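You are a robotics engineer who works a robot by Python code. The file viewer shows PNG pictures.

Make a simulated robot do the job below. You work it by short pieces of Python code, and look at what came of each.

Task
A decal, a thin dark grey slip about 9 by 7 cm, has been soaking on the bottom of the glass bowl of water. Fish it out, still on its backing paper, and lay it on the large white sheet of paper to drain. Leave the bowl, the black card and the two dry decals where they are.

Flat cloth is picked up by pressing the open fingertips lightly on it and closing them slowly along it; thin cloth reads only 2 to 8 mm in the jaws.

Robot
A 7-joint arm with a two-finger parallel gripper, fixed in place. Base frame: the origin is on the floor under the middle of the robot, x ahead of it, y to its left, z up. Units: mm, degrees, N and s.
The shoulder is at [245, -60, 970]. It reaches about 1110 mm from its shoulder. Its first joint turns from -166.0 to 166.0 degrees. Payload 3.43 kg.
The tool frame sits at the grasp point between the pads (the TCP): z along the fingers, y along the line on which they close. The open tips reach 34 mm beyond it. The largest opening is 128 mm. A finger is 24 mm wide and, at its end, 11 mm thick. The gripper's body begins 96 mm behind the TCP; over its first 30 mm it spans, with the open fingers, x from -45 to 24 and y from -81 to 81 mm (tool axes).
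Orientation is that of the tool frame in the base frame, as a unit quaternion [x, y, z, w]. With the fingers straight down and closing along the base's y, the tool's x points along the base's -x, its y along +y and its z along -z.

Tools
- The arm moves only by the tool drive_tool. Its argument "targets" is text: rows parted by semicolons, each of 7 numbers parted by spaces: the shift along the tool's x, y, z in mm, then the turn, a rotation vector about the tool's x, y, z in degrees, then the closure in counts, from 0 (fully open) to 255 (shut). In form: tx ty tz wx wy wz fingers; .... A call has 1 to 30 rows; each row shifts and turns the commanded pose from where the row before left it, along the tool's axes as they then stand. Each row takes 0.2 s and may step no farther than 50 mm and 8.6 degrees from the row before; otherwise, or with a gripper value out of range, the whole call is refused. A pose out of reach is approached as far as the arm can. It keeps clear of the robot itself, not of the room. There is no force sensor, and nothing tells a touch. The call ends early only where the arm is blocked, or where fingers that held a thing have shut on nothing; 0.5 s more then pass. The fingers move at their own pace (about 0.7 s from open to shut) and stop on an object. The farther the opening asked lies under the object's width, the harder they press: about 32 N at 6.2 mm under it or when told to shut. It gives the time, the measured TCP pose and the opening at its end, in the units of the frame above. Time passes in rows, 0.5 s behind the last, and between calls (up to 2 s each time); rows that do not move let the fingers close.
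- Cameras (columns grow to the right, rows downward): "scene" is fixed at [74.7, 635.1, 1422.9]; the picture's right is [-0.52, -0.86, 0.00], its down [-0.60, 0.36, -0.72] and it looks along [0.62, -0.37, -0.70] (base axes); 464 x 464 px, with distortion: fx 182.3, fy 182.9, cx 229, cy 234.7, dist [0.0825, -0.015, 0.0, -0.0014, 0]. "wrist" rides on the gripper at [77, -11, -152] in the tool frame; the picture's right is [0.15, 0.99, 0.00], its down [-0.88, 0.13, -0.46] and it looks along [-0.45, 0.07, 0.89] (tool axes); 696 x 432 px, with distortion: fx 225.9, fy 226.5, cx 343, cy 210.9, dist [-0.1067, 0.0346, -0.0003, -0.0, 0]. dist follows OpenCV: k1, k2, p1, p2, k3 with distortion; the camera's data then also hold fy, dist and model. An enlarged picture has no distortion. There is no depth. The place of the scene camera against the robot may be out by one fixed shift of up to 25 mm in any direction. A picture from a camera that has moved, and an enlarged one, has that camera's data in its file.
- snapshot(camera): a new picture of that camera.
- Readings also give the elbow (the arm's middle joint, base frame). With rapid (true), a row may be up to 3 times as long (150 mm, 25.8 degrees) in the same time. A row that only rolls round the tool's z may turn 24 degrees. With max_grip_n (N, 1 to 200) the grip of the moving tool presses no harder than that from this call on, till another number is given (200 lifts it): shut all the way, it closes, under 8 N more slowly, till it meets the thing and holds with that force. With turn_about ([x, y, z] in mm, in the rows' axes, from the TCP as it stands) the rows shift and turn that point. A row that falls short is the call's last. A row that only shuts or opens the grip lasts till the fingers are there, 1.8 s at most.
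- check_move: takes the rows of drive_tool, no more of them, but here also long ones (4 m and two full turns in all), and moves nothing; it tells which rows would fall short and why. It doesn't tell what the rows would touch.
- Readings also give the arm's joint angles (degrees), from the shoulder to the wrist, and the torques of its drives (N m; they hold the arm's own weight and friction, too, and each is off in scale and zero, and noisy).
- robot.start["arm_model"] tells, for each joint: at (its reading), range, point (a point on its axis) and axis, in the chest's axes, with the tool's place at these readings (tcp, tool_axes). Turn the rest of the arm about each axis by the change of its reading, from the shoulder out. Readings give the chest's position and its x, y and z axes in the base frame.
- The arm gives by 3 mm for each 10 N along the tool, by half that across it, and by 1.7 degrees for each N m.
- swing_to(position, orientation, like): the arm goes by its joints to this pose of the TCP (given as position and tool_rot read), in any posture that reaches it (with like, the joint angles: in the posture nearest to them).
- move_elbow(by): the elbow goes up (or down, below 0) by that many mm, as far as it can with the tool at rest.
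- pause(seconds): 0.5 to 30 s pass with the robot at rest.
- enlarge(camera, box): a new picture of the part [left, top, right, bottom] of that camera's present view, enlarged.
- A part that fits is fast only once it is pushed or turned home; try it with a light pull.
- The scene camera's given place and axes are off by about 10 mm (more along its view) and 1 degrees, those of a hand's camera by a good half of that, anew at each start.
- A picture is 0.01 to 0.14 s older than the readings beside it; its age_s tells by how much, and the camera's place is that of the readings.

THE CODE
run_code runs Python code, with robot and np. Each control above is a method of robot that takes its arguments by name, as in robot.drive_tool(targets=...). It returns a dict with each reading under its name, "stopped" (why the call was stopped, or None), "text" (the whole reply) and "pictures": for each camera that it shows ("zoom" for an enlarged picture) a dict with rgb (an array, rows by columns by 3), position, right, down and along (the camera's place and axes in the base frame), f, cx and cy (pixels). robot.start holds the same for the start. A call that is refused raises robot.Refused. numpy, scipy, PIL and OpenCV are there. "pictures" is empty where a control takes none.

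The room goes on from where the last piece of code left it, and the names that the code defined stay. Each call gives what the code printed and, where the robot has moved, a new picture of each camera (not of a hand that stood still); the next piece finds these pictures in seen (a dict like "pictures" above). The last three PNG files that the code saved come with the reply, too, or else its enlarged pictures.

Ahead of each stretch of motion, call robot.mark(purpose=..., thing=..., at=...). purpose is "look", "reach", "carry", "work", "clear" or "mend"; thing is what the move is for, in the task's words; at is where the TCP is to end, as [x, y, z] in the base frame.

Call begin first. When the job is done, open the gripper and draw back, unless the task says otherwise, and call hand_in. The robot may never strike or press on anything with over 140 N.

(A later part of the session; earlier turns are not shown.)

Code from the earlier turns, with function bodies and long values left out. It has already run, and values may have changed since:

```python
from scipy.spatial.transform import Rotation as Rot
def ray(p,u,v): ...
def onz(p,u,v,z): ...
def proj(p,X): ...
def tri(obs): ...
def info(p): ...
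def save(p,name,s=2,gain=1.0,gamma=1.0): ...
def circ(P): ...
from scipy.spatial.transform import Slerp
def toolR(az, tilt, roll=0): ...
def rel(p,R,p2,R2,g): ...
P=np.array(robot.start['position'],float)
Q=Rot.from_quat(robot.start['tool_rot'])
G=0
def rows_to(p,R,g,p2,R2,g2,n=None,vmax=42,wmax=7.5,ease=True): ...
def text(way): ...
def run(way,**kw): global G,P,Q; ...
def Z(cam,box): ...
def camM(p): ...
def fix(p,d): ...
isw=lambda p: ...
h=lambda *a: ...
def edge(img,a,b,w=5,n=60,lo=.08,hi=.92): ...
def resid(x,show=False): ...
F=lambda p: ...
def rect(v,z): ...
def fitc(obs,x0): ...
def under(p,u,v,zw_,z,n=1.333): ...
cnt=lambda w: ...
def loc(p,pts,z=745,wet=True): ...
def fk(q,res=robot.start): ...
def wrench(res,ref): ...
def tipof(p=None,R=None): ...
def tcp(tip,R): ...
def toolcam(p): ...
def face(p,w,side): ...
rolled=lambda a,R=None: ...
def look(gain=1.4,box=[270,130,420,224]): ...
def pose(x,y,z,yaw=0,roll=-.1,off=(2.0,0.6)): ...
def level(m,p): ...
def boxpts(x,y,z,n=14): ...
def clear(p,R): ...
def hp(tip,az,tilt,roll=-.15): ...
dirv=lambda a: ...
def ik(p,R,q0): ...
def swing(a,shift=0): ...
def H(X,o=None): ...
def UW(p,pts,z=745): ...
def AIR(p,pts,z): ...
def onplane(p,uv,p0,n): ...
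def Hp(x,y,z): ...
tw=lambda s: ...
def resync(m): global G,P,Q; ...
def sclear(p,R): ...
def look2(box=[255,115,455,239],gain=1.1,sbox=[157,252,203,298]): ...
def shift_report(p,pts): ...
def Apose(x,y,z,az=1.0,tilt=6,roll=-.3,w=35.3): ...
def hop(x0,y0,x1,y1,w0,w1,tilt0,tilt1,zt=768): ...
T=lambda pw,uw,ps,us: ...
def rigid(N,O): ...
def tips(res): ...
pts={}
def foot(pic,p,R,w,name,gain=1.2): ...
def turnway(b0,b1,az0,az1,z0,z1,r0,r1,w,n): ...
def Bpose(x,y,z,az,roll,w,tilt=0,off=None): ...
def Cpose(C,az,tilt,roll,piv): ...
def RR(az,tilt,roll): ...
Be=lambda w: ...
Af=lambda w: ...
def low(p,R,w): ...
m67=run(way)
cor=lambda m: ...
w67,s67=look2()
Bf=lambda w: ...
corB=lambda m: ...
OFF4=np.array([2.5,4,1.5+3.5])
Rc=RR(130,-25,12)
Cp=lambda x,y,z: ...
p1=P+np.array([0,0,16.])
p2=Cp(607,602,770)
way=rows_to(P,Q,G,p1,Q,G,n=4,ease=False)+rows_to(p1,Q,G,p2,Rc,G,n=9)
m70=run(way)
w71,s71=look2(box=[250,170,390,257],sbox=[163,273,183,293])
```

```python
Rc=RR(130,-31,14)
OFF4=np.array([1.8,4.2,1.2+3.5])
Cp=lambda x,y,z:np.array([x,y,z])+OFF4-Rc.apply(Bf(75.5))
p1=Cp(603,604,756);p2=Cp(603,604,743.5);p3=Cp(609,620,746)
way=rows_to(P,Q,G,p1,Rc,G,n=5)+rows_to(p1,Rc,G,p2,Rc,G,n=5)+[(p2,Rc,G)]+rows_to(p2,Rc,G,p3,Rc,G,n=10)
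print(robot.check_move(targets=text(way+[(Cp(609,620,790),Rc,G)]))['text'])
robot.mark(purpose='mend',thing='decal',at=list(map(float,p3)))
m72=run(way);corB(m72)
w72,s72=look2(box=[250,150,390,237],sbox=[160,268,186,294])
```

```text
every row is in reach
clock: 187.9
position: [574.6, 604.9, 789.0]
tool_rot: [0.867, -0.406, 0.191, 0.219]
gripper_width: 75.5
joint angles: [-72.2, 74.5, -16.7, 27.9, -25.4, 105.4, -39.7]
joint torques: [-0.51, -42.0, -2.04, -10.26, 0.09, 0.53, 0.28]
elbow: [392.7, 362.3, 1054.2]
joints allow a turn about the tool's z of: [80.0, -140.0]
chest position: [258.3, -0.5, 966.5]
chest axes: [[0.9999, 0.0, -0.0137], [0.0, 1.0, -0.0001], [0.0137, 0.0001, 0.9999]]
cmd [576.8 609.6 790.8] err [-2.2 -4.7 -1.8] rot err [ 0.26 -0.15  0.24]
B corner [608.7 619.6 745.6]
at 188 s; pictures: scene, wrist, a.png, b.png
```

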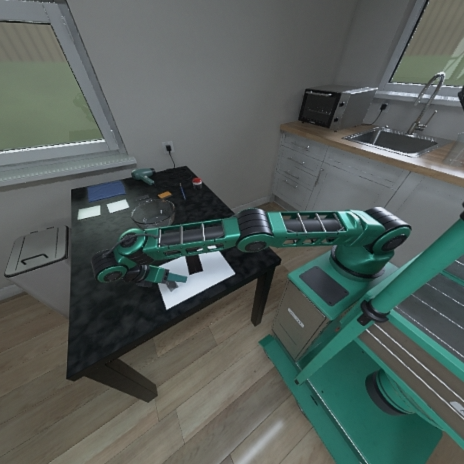

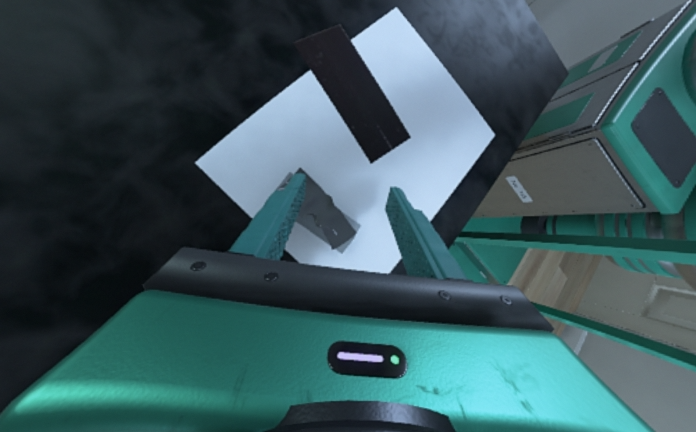

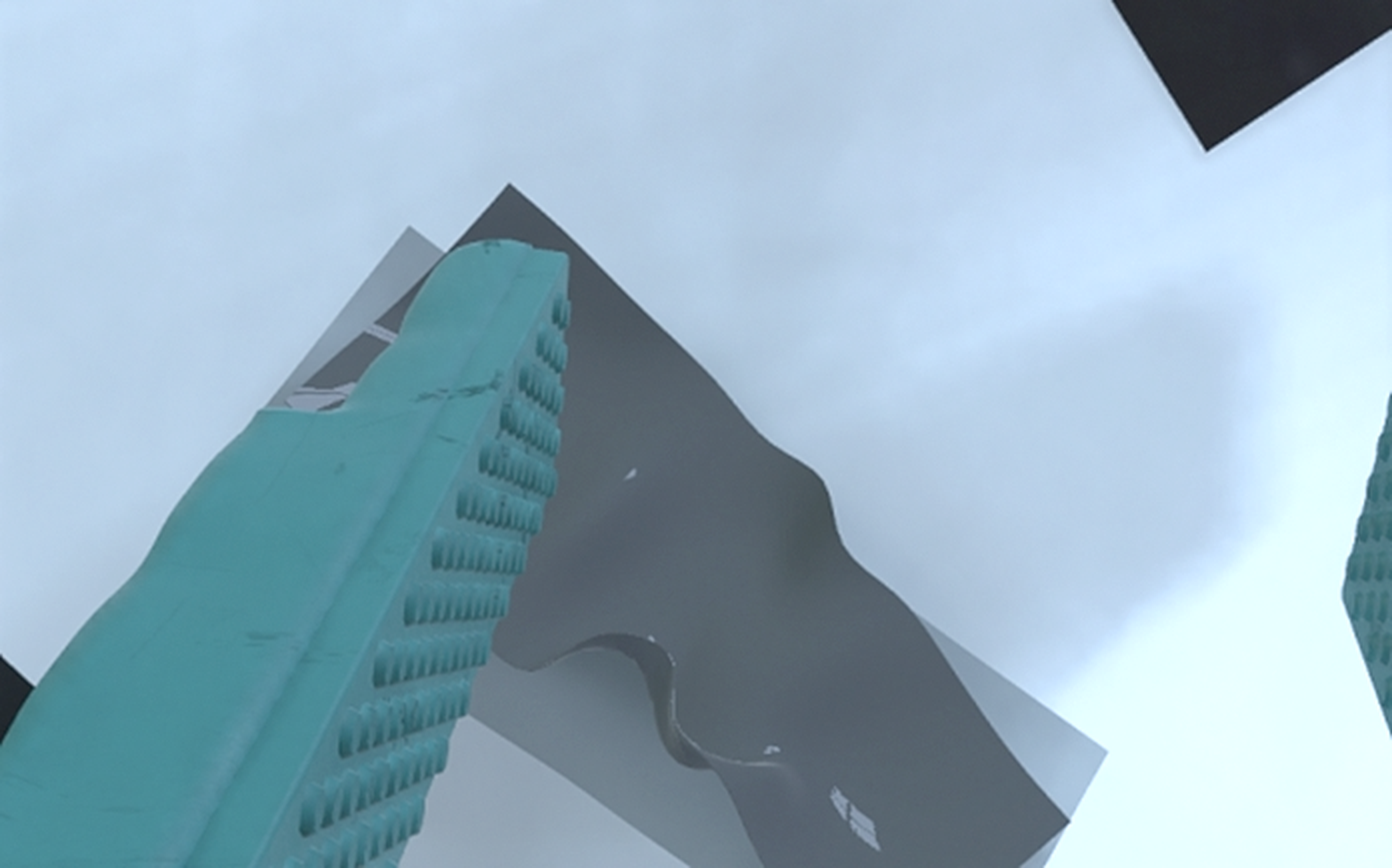

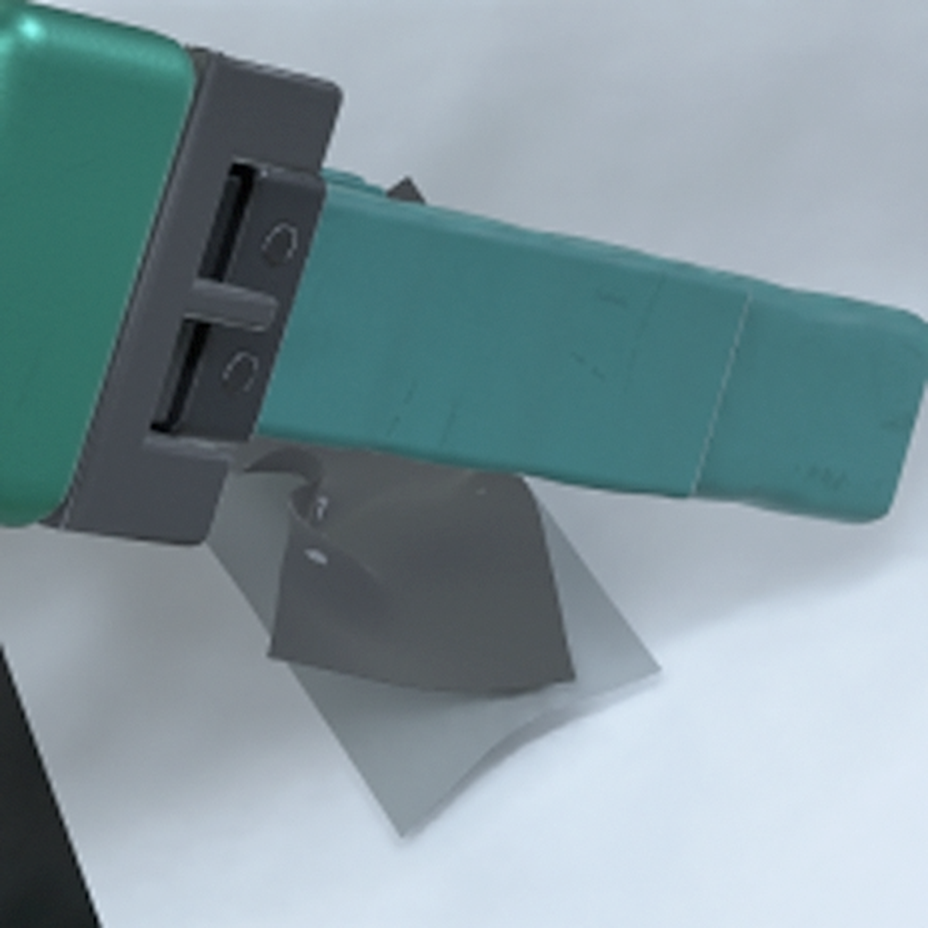

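```python
w73=Z('wrist',[250,165,390,252]);save(w73,'a.png',2,1.1,.8)
for n_,uw,us in [('NL',(1070,821),(577,680)),('FL',(510,183),(408,177)),('bNL',(1108,751),(662,669)),('fold far',(530,670),(243,470))]:
    X,e=T(w72,uw,s72,us); pts[n_]=X; print(n_,X.round(1),np.round(e,1))
print('b',AIR(s72,[(662,669),(402,838)],740).round(1),AIR(w72,[(409,225)],740).round(1))
print('NR',AIR(s72,[(269,657)],760).round(1), 'card',AIR(w72,[(1207,152)],740).round(1))
```

```text
NL [545.  606.5 750.6] [1.2 1.2]
FL [626.2 600.8 748.9] [1.2 1.2]
bNL [545.1 597.1 744.8] [1.2 1.2]
fold far [593.5 632.1 750.5] [0.8 0.8]
b [[547.8 598.1 740. ]
 [542.4 632.1 740. ]] [[631.1 607.4 740. ]]
NR [[559.9 637.8 760. ]] card [[579.8 539.9 740. ]]
at 188 s; pictures: a.png
```

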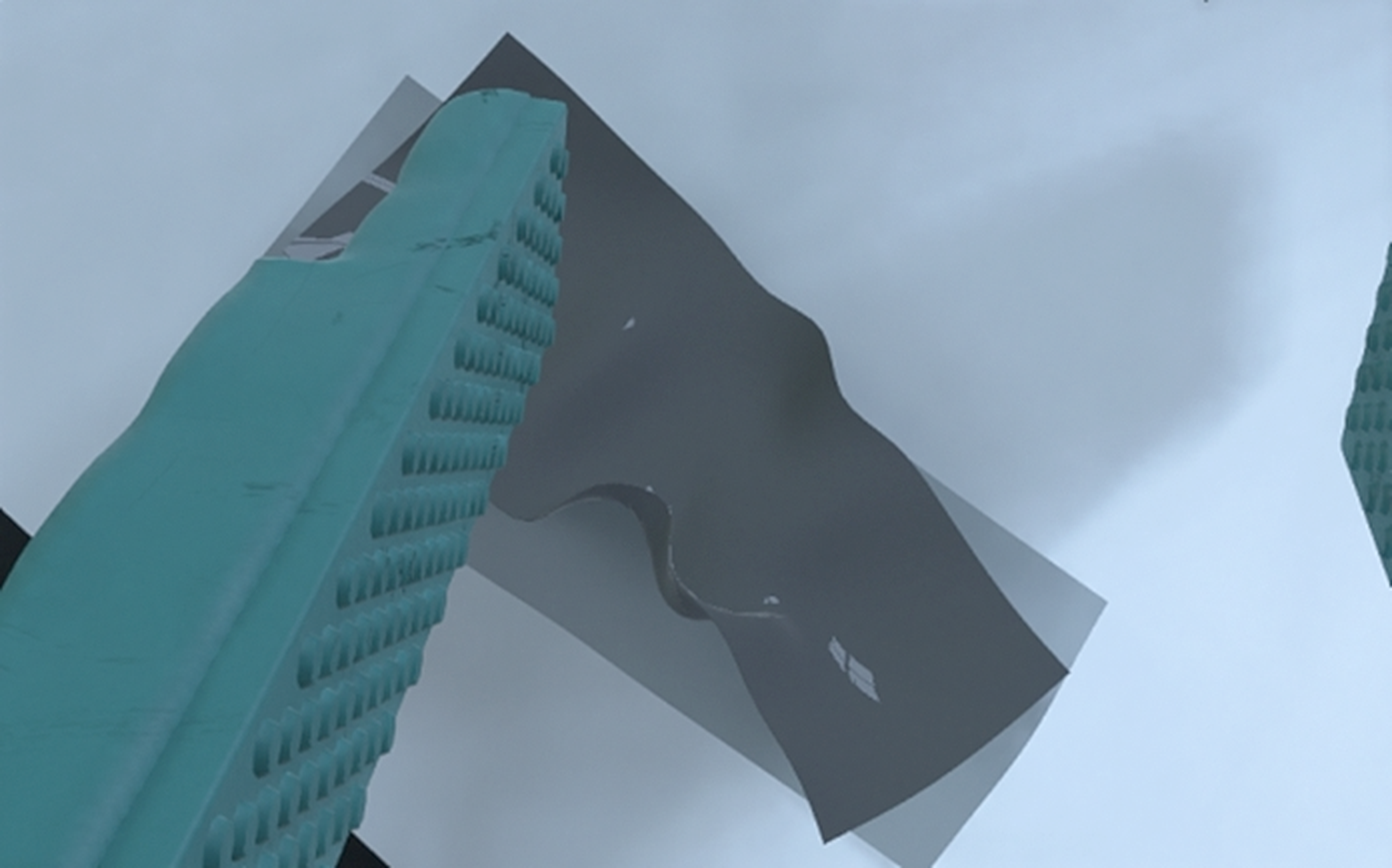

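```python
X,e=T(w73,(826,843),s72,(269,657));print('NR',X.round(1))
c0=P+Q.apply(Bf(75.5));ctr=c0+np.array([-21,0,0])
way=[]
for t in np.linspace(0,1,10)[1:]:
    s=t*t*(3-2*t);Rz=Rot.from_rotvec([0,0,13*s],degrees=True);R=Rz*Q
    way.append((ctr+Rz.apply(c0-ctr)+[0,0,1.0*s]-R.apply(Bf(75.5)),R,G))
print(robot.check_move(targets=text(way))['text'])
robot.mark(purpose='mend',thing='decal',at=list(map(float,way[-1][0])))
m74=run(way);corB(m74)
w74,s74=look2(box=[250,165,390,252],sbox=[160,268,186,294])
```

```text
NR [556.1 636.4 765.7]
every row is in reach
clock: 190.4
position: [579.1, 604.0, 790.6]
tool_rot: [0.907, -0.303, 0.217, 0.196]
gripper_width: 75.5
joint angles: [-76.1, 70.9, -26.4, 36.2, -40.1, 95.9, -39.8]
joint torques: [-0.25, -40.3, -3.19, -9.64, 0.05, 0.65, 0.2]
elbow: [369.2, 365.5, 1084.6]
joints allow a turn about the tool's z of: [300.0, -150.0]
chest position: [258.3, -0.6, 966.5]
chest axes: [[0.9999, 0.0, -0.0137], [0.0, 1.0, -0.0001], [0.0137, 0.0001, 0.9999]]
cmd [580.5 607.1 791.8] err [-1.4 -3.1 -1.2] rot err [0.38 0.16 0.07]
B corner [609.1 626.1 747.3]
at 190 s; pictures: scene, wrist, a.png, b.png
```

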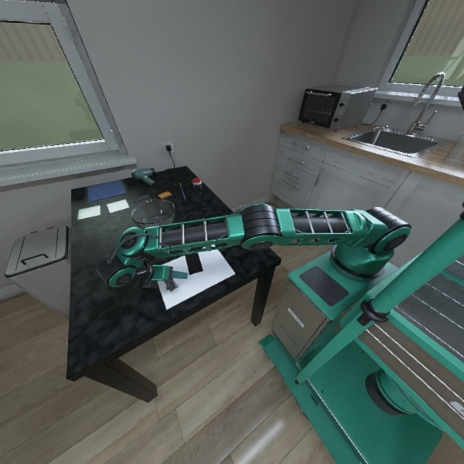

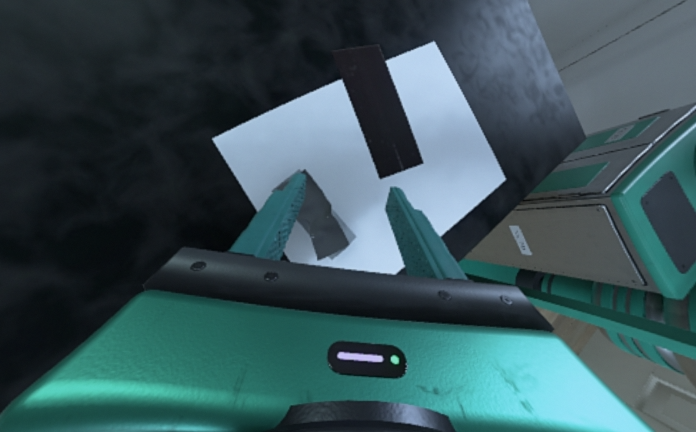

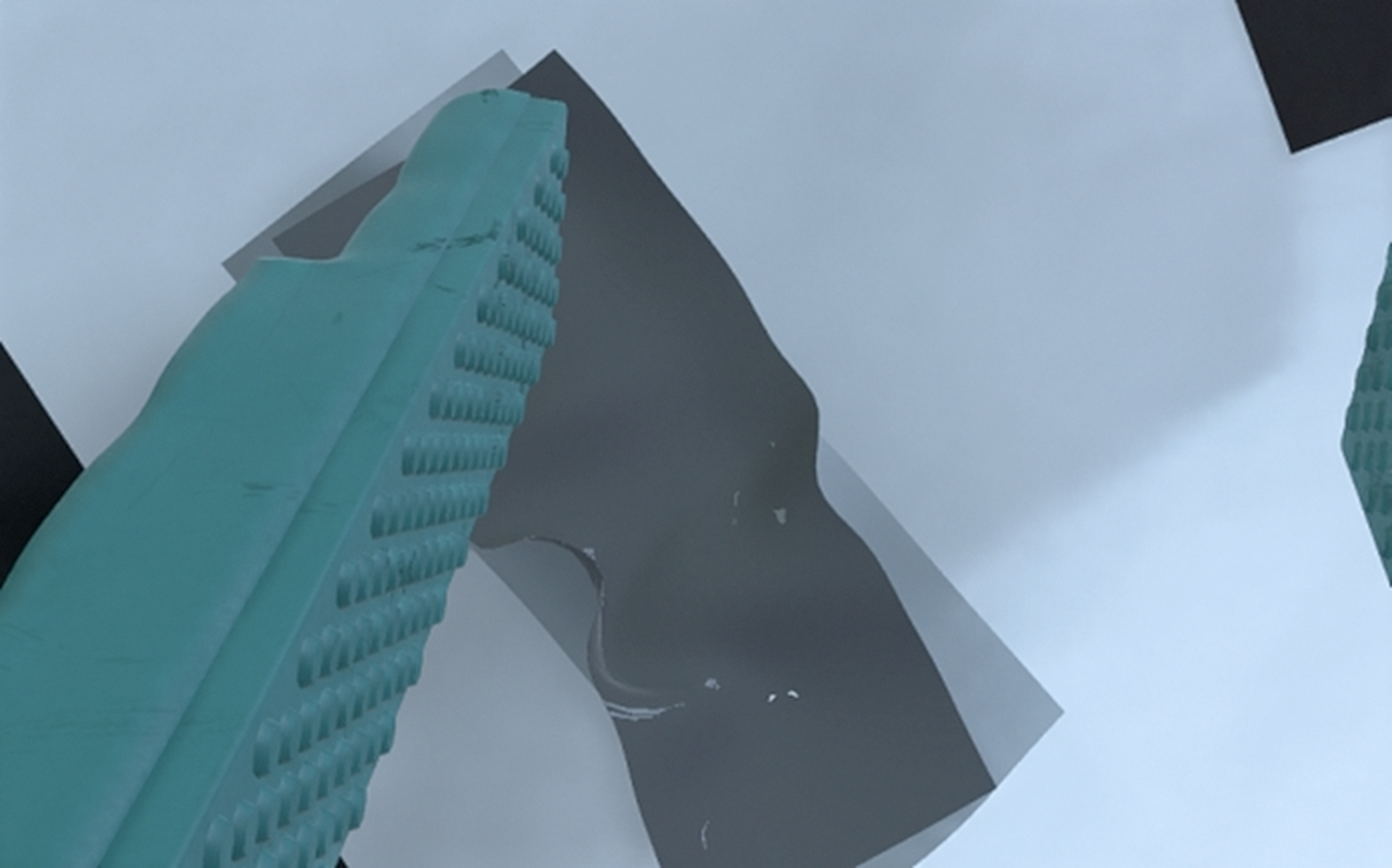

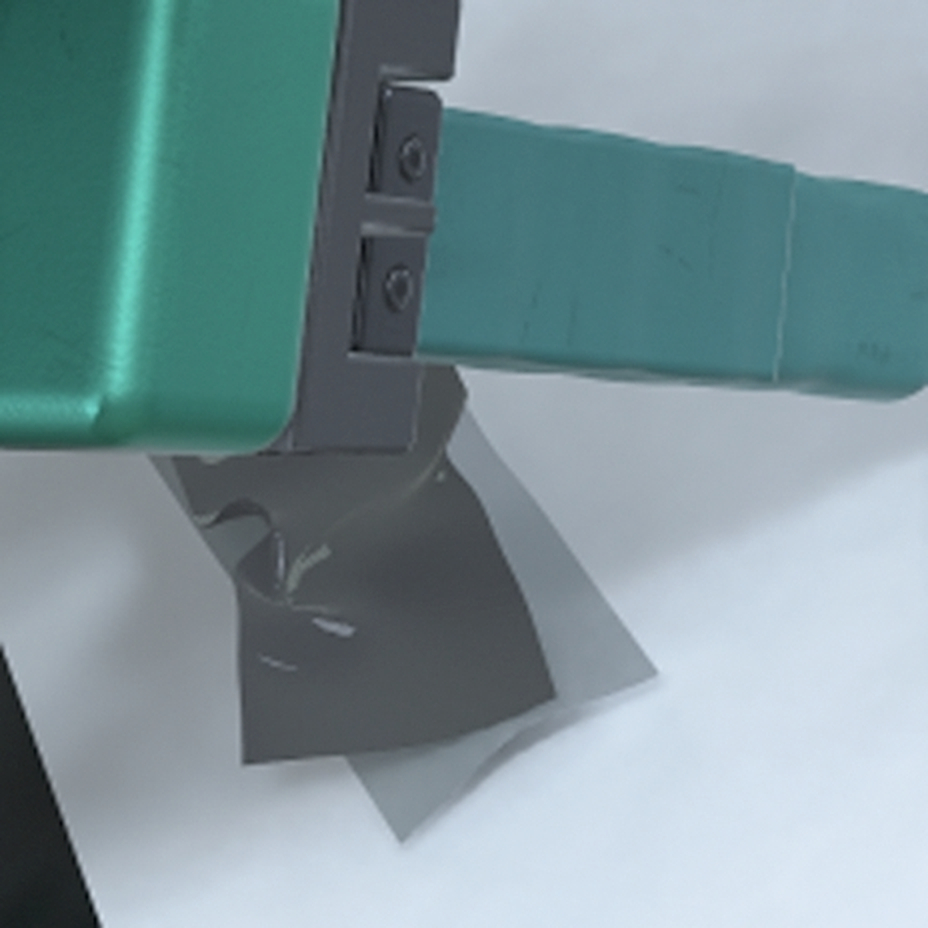

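```python
p2=P+np.array([0,0,28.])
way=rows_to(P,Q,G,p2,Q,G,n=9)+[(p2,Q,G)]*3
robot.mark(purpose='clear',thing='decal',at=list(map(float,p2)))
m75=run(way);corB(m75)
w75,s75=look2(box=[250,180,390,267],sbox=[160,270,186,296])
```

```text
clock: 192.9
position: [577.4, 603.2, 817.7]
tool_rot: [0.907, -0.303, 0.217, 0.196]
gripper_width: 75.5
joint angles: [-75.7, 69.2, -25.1, 35.6, -39.3, 98.4, -40.8]
joint torques: [-0.49, -40.32, -2.75, -10.04, 0.15, 0.71, 0.22]
elbow: [373.5, 362.3, 1097.7]
joints allow a turn about the tool's z of: [300.0, -150.0]
chest position: [258.3, -0.6, 966.5]
chest axes: [[0.9999, 0.0, -0.0137], [0.0, 1.0, -0.0001], [0.0137, 0.0001, 0.9999]]
cmd [580.5 607.1 819.8] err [-3.1 -3.9 -2.1] rot err [0.38 0.16 0.07]
B corner [607.4 625.3 774.4]
at 193 s; pictures: scene, wrist, a.png, b.png
```

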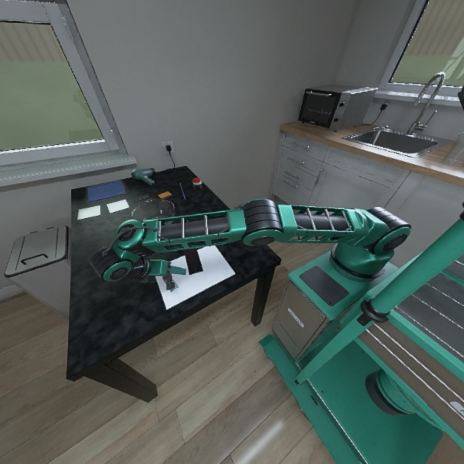

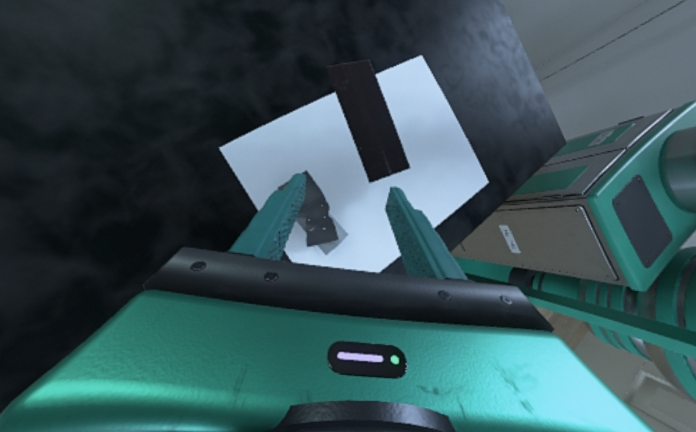

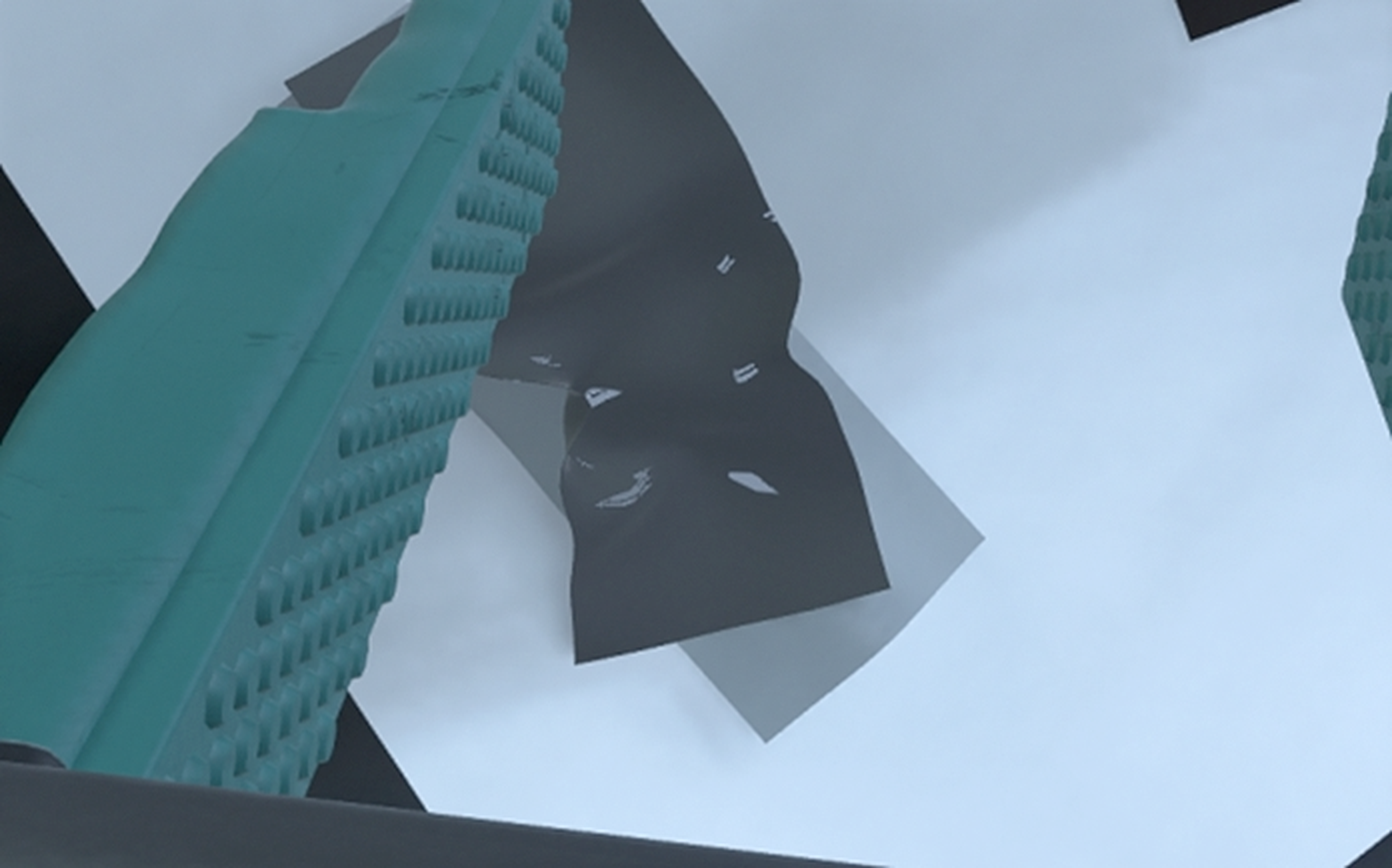

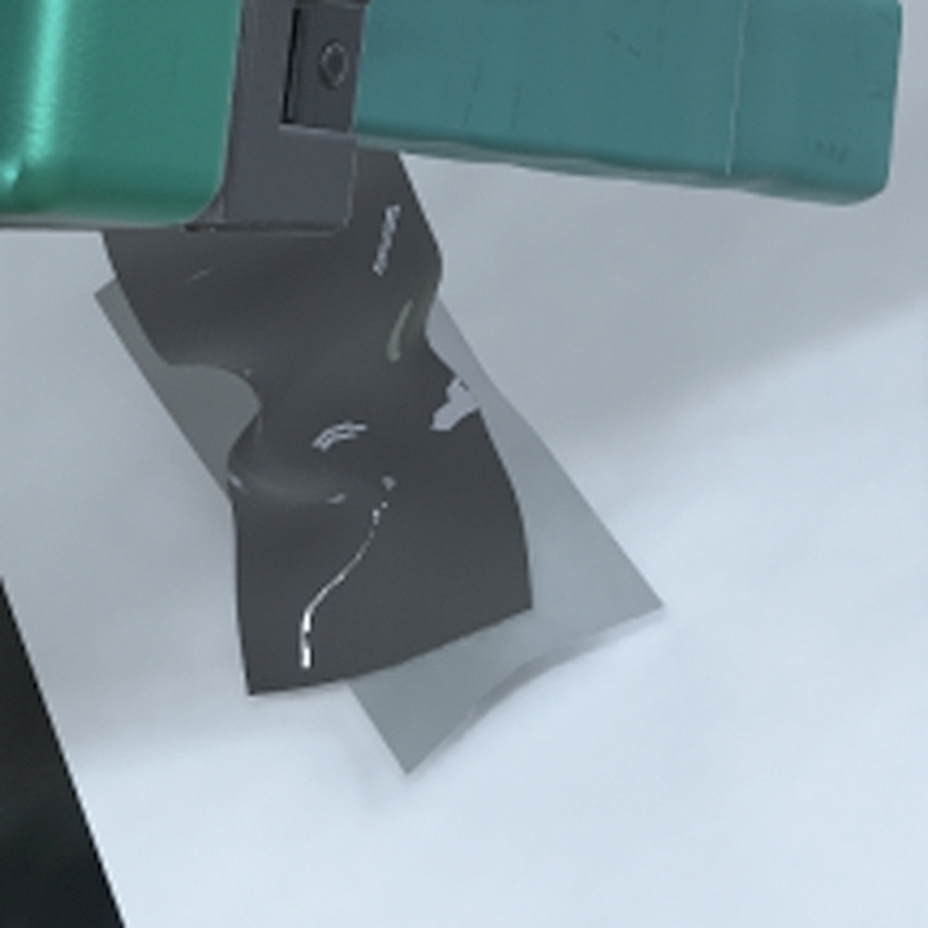

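```python
c0=P+Q.apply(Bf(75.5));c1=np.array([606.5,623,764])+OFF4+[.7,0,0]
Rd=RR(96,-30,-6)
sl=Slerp([0,1],Rot.concatenate([Q,Rd]));way=[]
for t in np.linspace(0,1,17)[1:]:
    s=t*t*(3-2*t);w=75.5+(12-75.5)*t;R=sl(s);way.append((c0+(c1-c0)*s-R.apply(Bf(w)),R,cnt(w)));print([float(v) for v in low(*way[-1][:2],w)],end='')
print(robot.check_move(targets=text(way))['text'])
wq,sq=look2(box=[250,160,390,247],sbox=[160,270,186,296])
```

```text
[794.0, 776.1][792.0, 775.7][789.4, 775.2][786.5, 774.5][783.4, 773.6][780.2, 772.7][777.0, 771.7][774.0, 770.7][771.2, 769.7][768.8, 768.7][766.6, 767.6][764.8, 766.6][763.6, 765.8][762.8, 765.2][762.5, 764.8][762.7, 764.7]every row is in reach
at 193 s; pictures: scene, wrist, a.png, b.png
```

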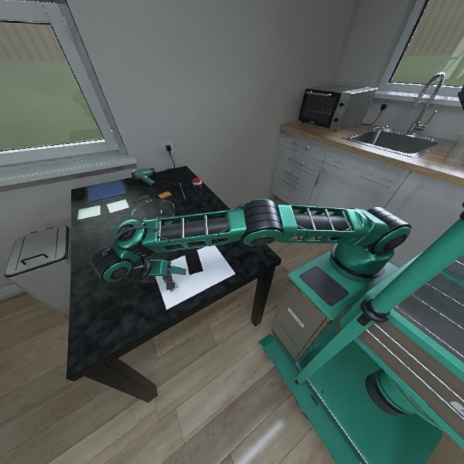

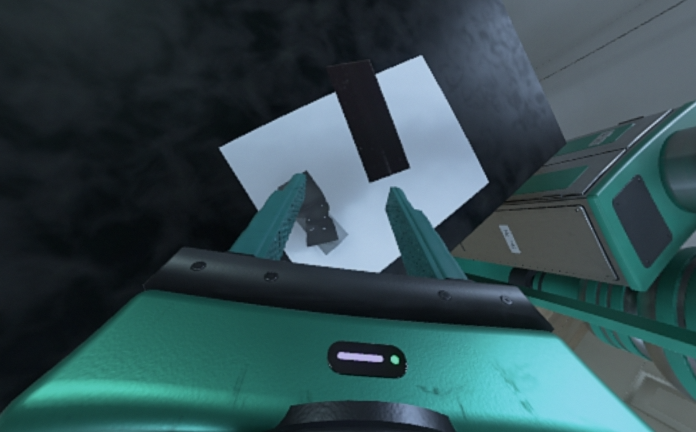

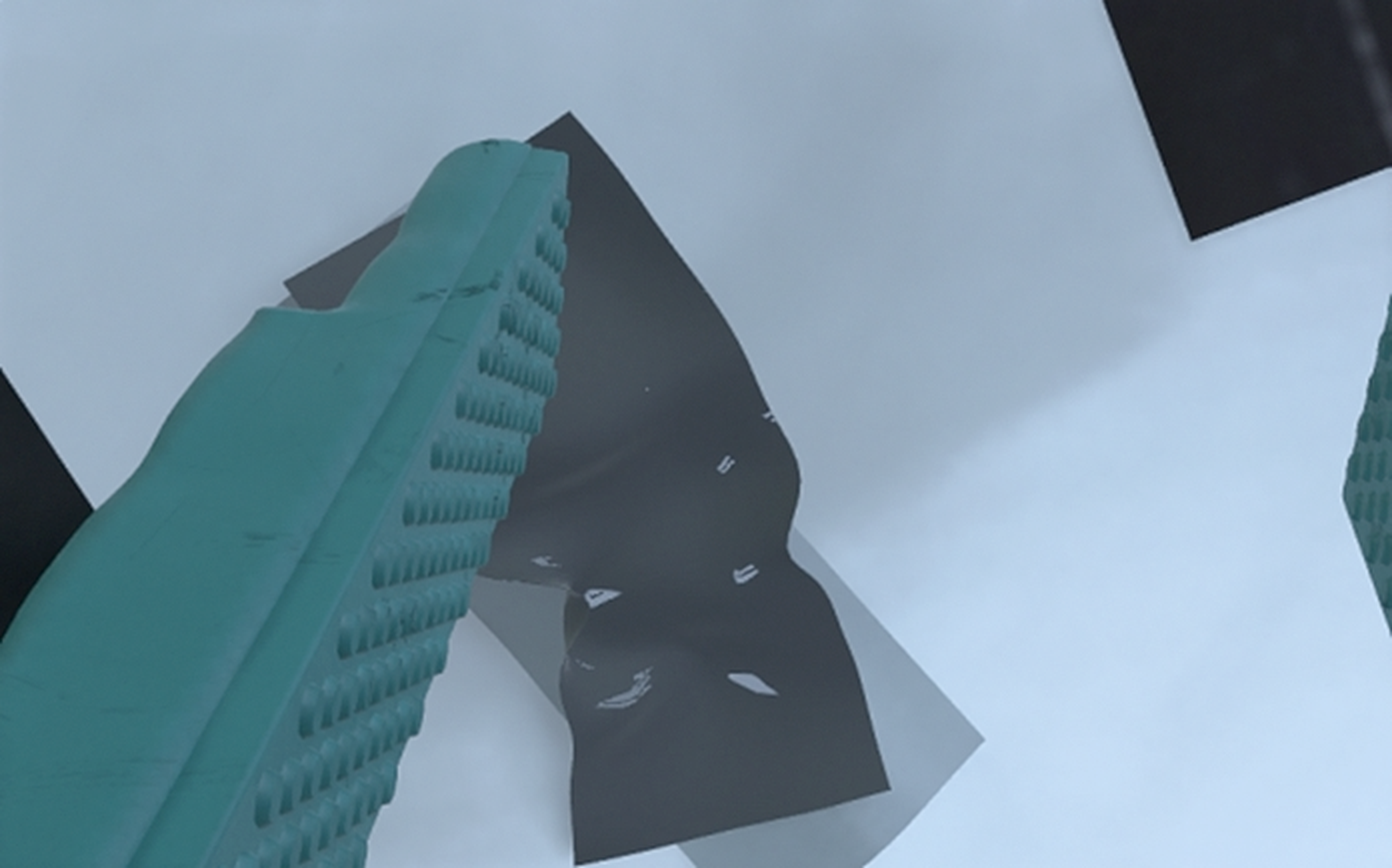

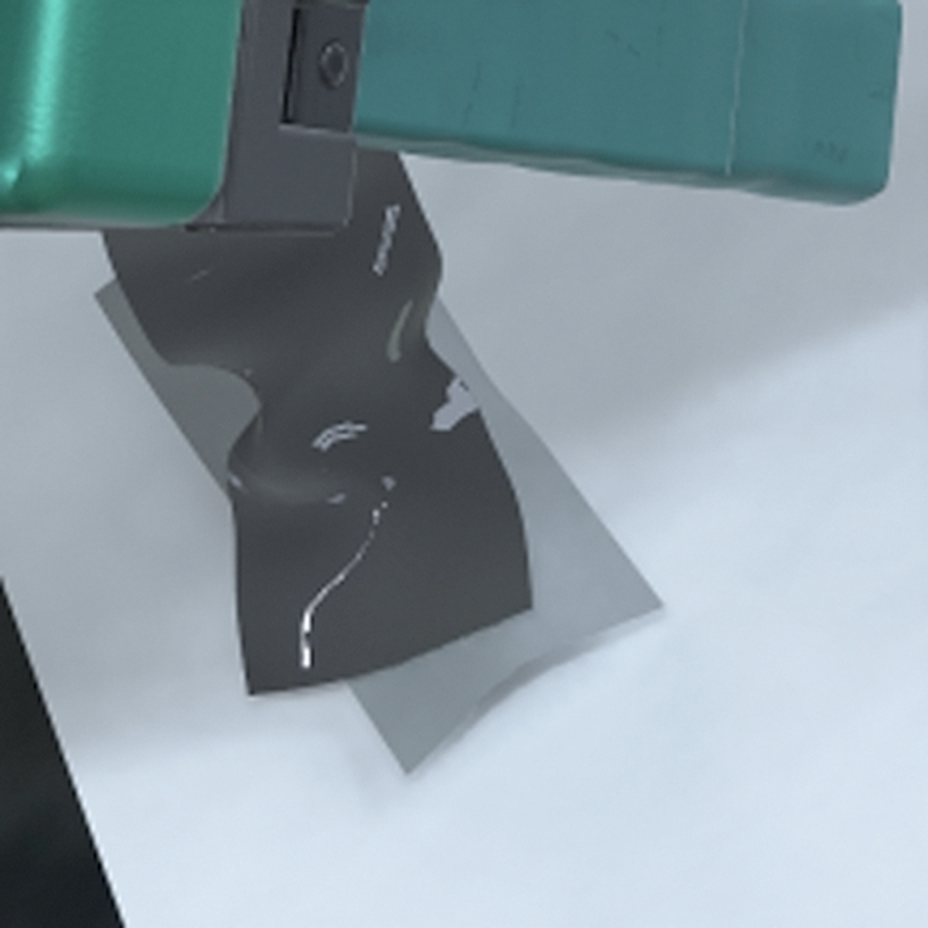

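```python
c1=np.array([606.5,623,769])+OFF4+[.7,0,0]
way=[]
ss=lambda t:(lambda u:u*u*(3-2*u))(np.clip(t,0,1))
for t in np.linspace(0,1,19)[1:]:
    s=ss(t);w=75.5+(12-75.5)*min(1,t/.6)
    R=RR(143+(96-143)*s,-31+7*ss(t/.6),14-16*ss(t));way.append((c0+(c1-c0)*s-R.apply(Bf(w)),R,cnt(w)));print([float(v) for v in low(*way[-1][:2],w)],end='')
ck=robot.check_move(targets=text(way))['text'];print(ck)
if 'every row is in reach' in ck:
    robot.mark(purpose='mend',thing='decal',at=list(map(float,way[-1][0])))
    m76=run(way);corB(m76);cor(m76)
    w76,s76=look2(box=[275,145,425,238],sbox=[160,268,186,294])
```

```text
[793.7, 776.1][791.8, 776.0][789.6, 775.8][787.3, 775.4][784.9, 775.1][782.5, 774.6][780.2, 774.2][778.1, 773.7][776.2, 773.2][774.6, 772.7][773.3, 772.2][772.5, 771.8][771.7, 771.3][771.0, 771.0][770.3, 770.6][769.8, 770.3][769.5, 770.1][769.4, 770.0]every row is in reach
clock: 196.9
position: [592.3, 625.5, 803.6]
tool_rot: [0.728, -0.653, 0.167, 0.122]
gripper_width: 11.6
joint angles: [-70.9, 70.6, -14.6, 31.6, -10.8, 97.4, -21.4]
joint torques: [-1.46, -41.49, -1.85, -10.78, 0.24, 0.46, 0.26]
elbow: [400.0, 355.7, 1081.8]
joints allow a turn about the tool's z of: [230.0, -170.0]
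chest position: [258.3, -0.6, 966.4]
chest axes: [[0.9999, 0.0, -0.0137], [0.0, 1.0, -0.0001], [0.0137, 0.0001, 0.9999]]
cmd [595.1 629.8 804.8] err [-2.8 -4.3 -1.2] rot err [ 0.47 -0.25 -0.11]
B corner [606.2 623.1 769.1]
corner [581.8 620.2 768.1]
at 197 s; pictures: scene, wrist, a.png, b.png
```

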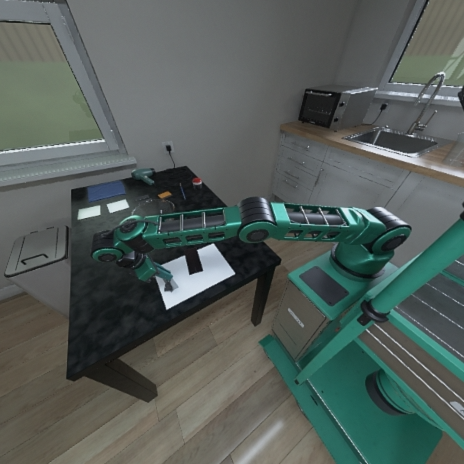

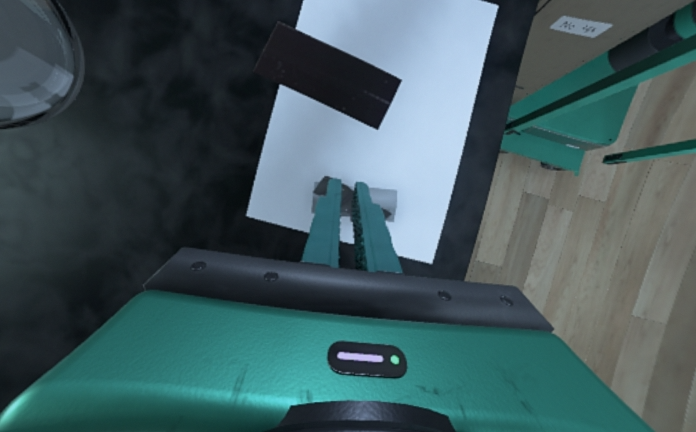

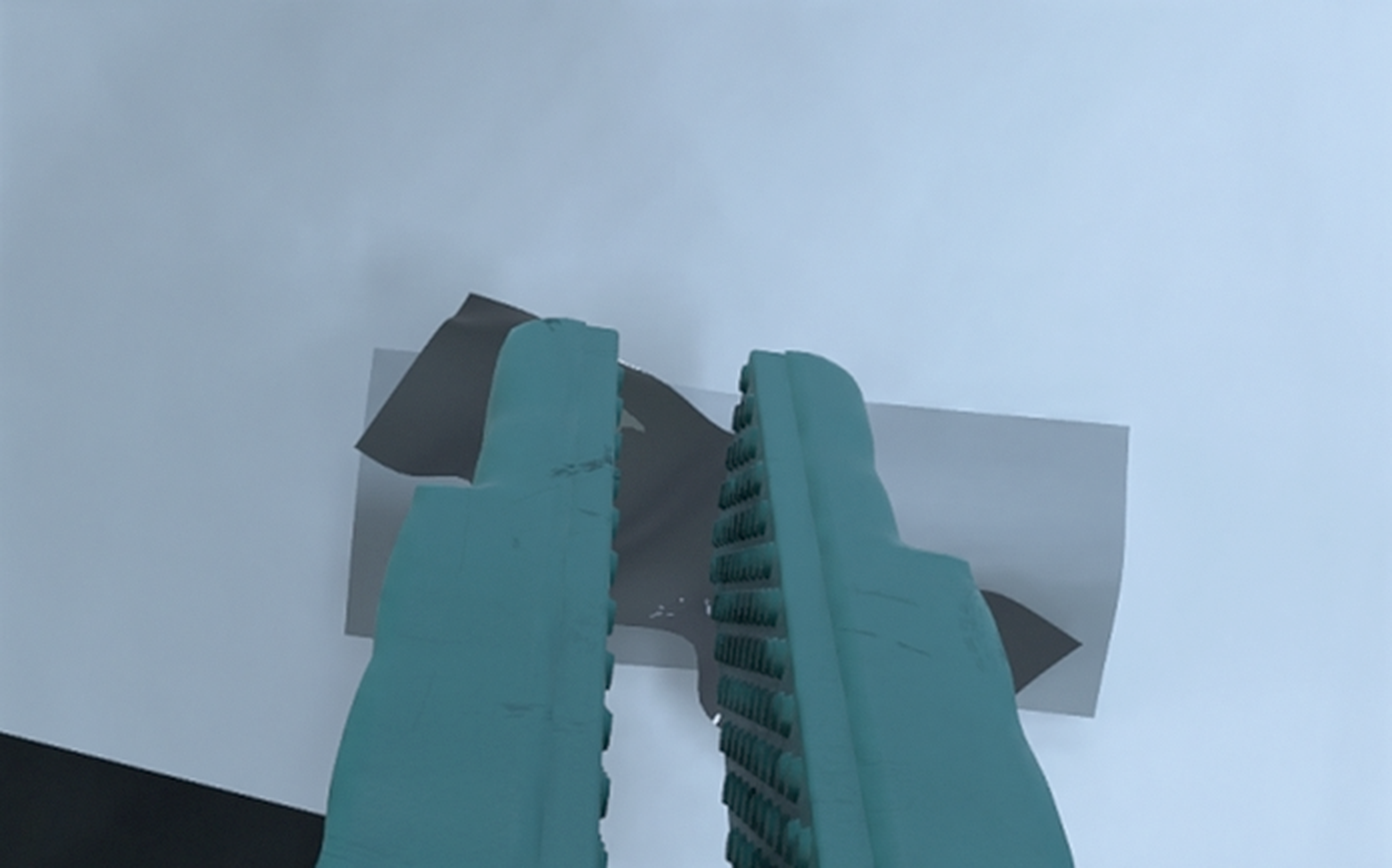

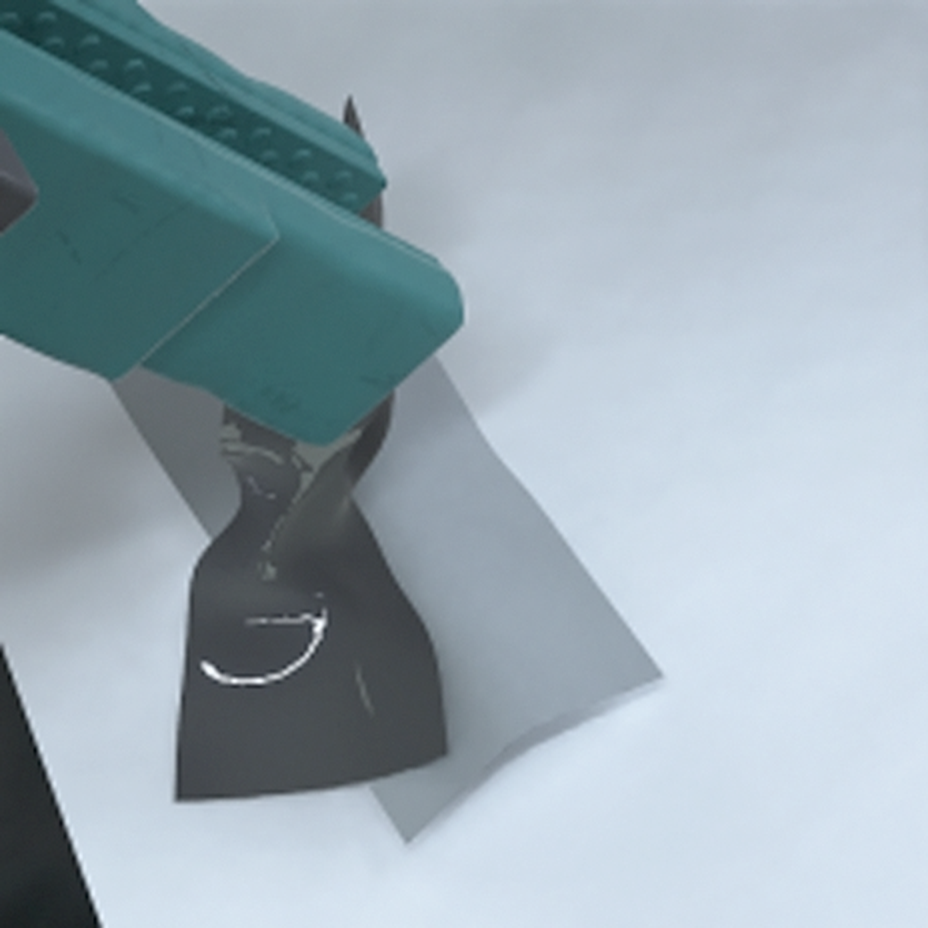

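```python
for n_,uw,us in [('NL',(1082,644),(448,754)),('FL',(472,292),(350,92)),('bNL',(1130,426),(664,676)),('bNR',(1095,718),(409,843))]:
    X,e=T(w76,uw,s76,us); pts[n_]=X; print(n_,X.round(1),np.round(e,1))
print('b',AIR(s76,[(664,676),(409,843)],740).round(1),AIR(w76,[(1130,426),(1095,718),(374,347),(344,634)],740).round(1))
for z in (741,746,751):print('NR',AIR(s76,[(174,801)],z).round(1))
# inner forward corner of A in the wrist picture
Ai=lambda w:np.array([-11,w/2,33.5])
R=Rot.from_quat(m76['tool_rot']);p=np.array(m76['position'])
print(proj(F(w76),[p+R.apply(Ai(11.6)),p+R.apply([11,5.8,33.5])])*2)
R=Rot.from_quat(m67['tool_rot']);p=np.array(m67['position'])
print(proj(F(w67),[p+R.apply(Ai(75.5)),p+R.apply([11,37.7,33.5])])*2, p+R.apply(Ai(75.5)))
```

```text
NL [543.8 622.7 749.5] [1.2 1.2]
FL [616.2 604.2 780.9] [0.8 0.8]
bNL [543.7 597.3 744.8] [1.1 1.1]
bNR [538.8 630.4 743.8] [1.2 1.2]
b [[546.8 598.2 740. ]
 [541.3 631.6 740. ]] [[542.6 595.7 740. ]
 [537.8 629.4 740. ]
 [629.2 608.6 740. ]
 [624.6 641.4 740. ]]
NR [[560.4 653.7 741. ]]
NR [[557.  653.5 746. ]]
NR [[553.5 653.3 751. ]]
[[702.62009456 548.3148225 ]
 [738.9236043  344.11777503]]
[[885.69718971 663.2921961 ]
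 [921.70100636 518.00953183]] [557.53335301 612.29978633 746.78719417]
at 197 s; pictures: none, as the robot has not moved
```

```python
Ai=lambda w:np.array([-12.5,w/2+1,33.5])
corAi=lambda m:print('A inner',(np.array(m['position'])+Rot.from_quat(m['tool_rot']).apply(Ai(m['gripper_width']))).round(1))
OFF4=np.array([2.6,4.2,1.3+3.5])
def bway(st0,st1,n,wlin=True):
    st0=np.array(st0,float);st1=np.array(st1,float);out=[]
    for t in np.linspace(0,1,n+1)[1:]:
        x,y,z,az,tl,rl,w=st0+(st1-st0)*ss(t)
        if wlin: w=st0[6]+(st1[6]-st0[6])*t
        R=RR(az,tl,rl);out.append((np.array([x,y,z])+OFF4-R.apply(Bf(w)),R,cnt(w)))
    return out
S0=list(P+Q.apply(Bf(12))-OFF4)+[96,-24,-2,12]
S1=[608,629,762,89,-21,1,47]
way=bway(S0,S1,10)
ck=robot.check_move(targets=text(way+bway(S1,[608,631,750,86,-21,-3,47],4)))['text'];print(ck)
if 'every row is in reach' in ck:
    robot.mark(purpose='mend',thing='decal',at=list(map(float,way[-1][0])))
    m77=run(way);corB(m77);corAi(m77)
    w77,s77=look2(box=[275,145,425,238],sbox=[160,268,186,294])
```

```text
every row is in reach
clock: 200.0
position: [579.0, 631.1, 797.2]
tool_rot: [-0.69, 0.7, -0.124, -0.136]
gripper_width: 47.7
joint angles: [-68.9, 70.6, -8.0, 31.5, -6.0, 97.5, -18.0]
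joint torques: [-0.51, -41.57, -0.67, -11.53, 0.03, 0.49, 0.27]
elbow: [408.9, 354.0, 1084.2]
joints allow a turn about the tool's z of: [230.0, -180.0]
chest position: [258.3, -0.5, 966.4]
chest axes: [[0.9999, 0.0, -0.0137], [0.0, 1.0, -0.0001], [0.0137, 0.0001, 0.9999]]
cmd [581.2 636.3 799. ] err [-2.2 -5.2 -1.8] rot err [ 0.23  0.2  -0.13]
B corner [608.9 628.  761.6]
A inner [553.6 631.1 761.8]
at 200 s; pictures: scene, wrist, a.png, b.png
```

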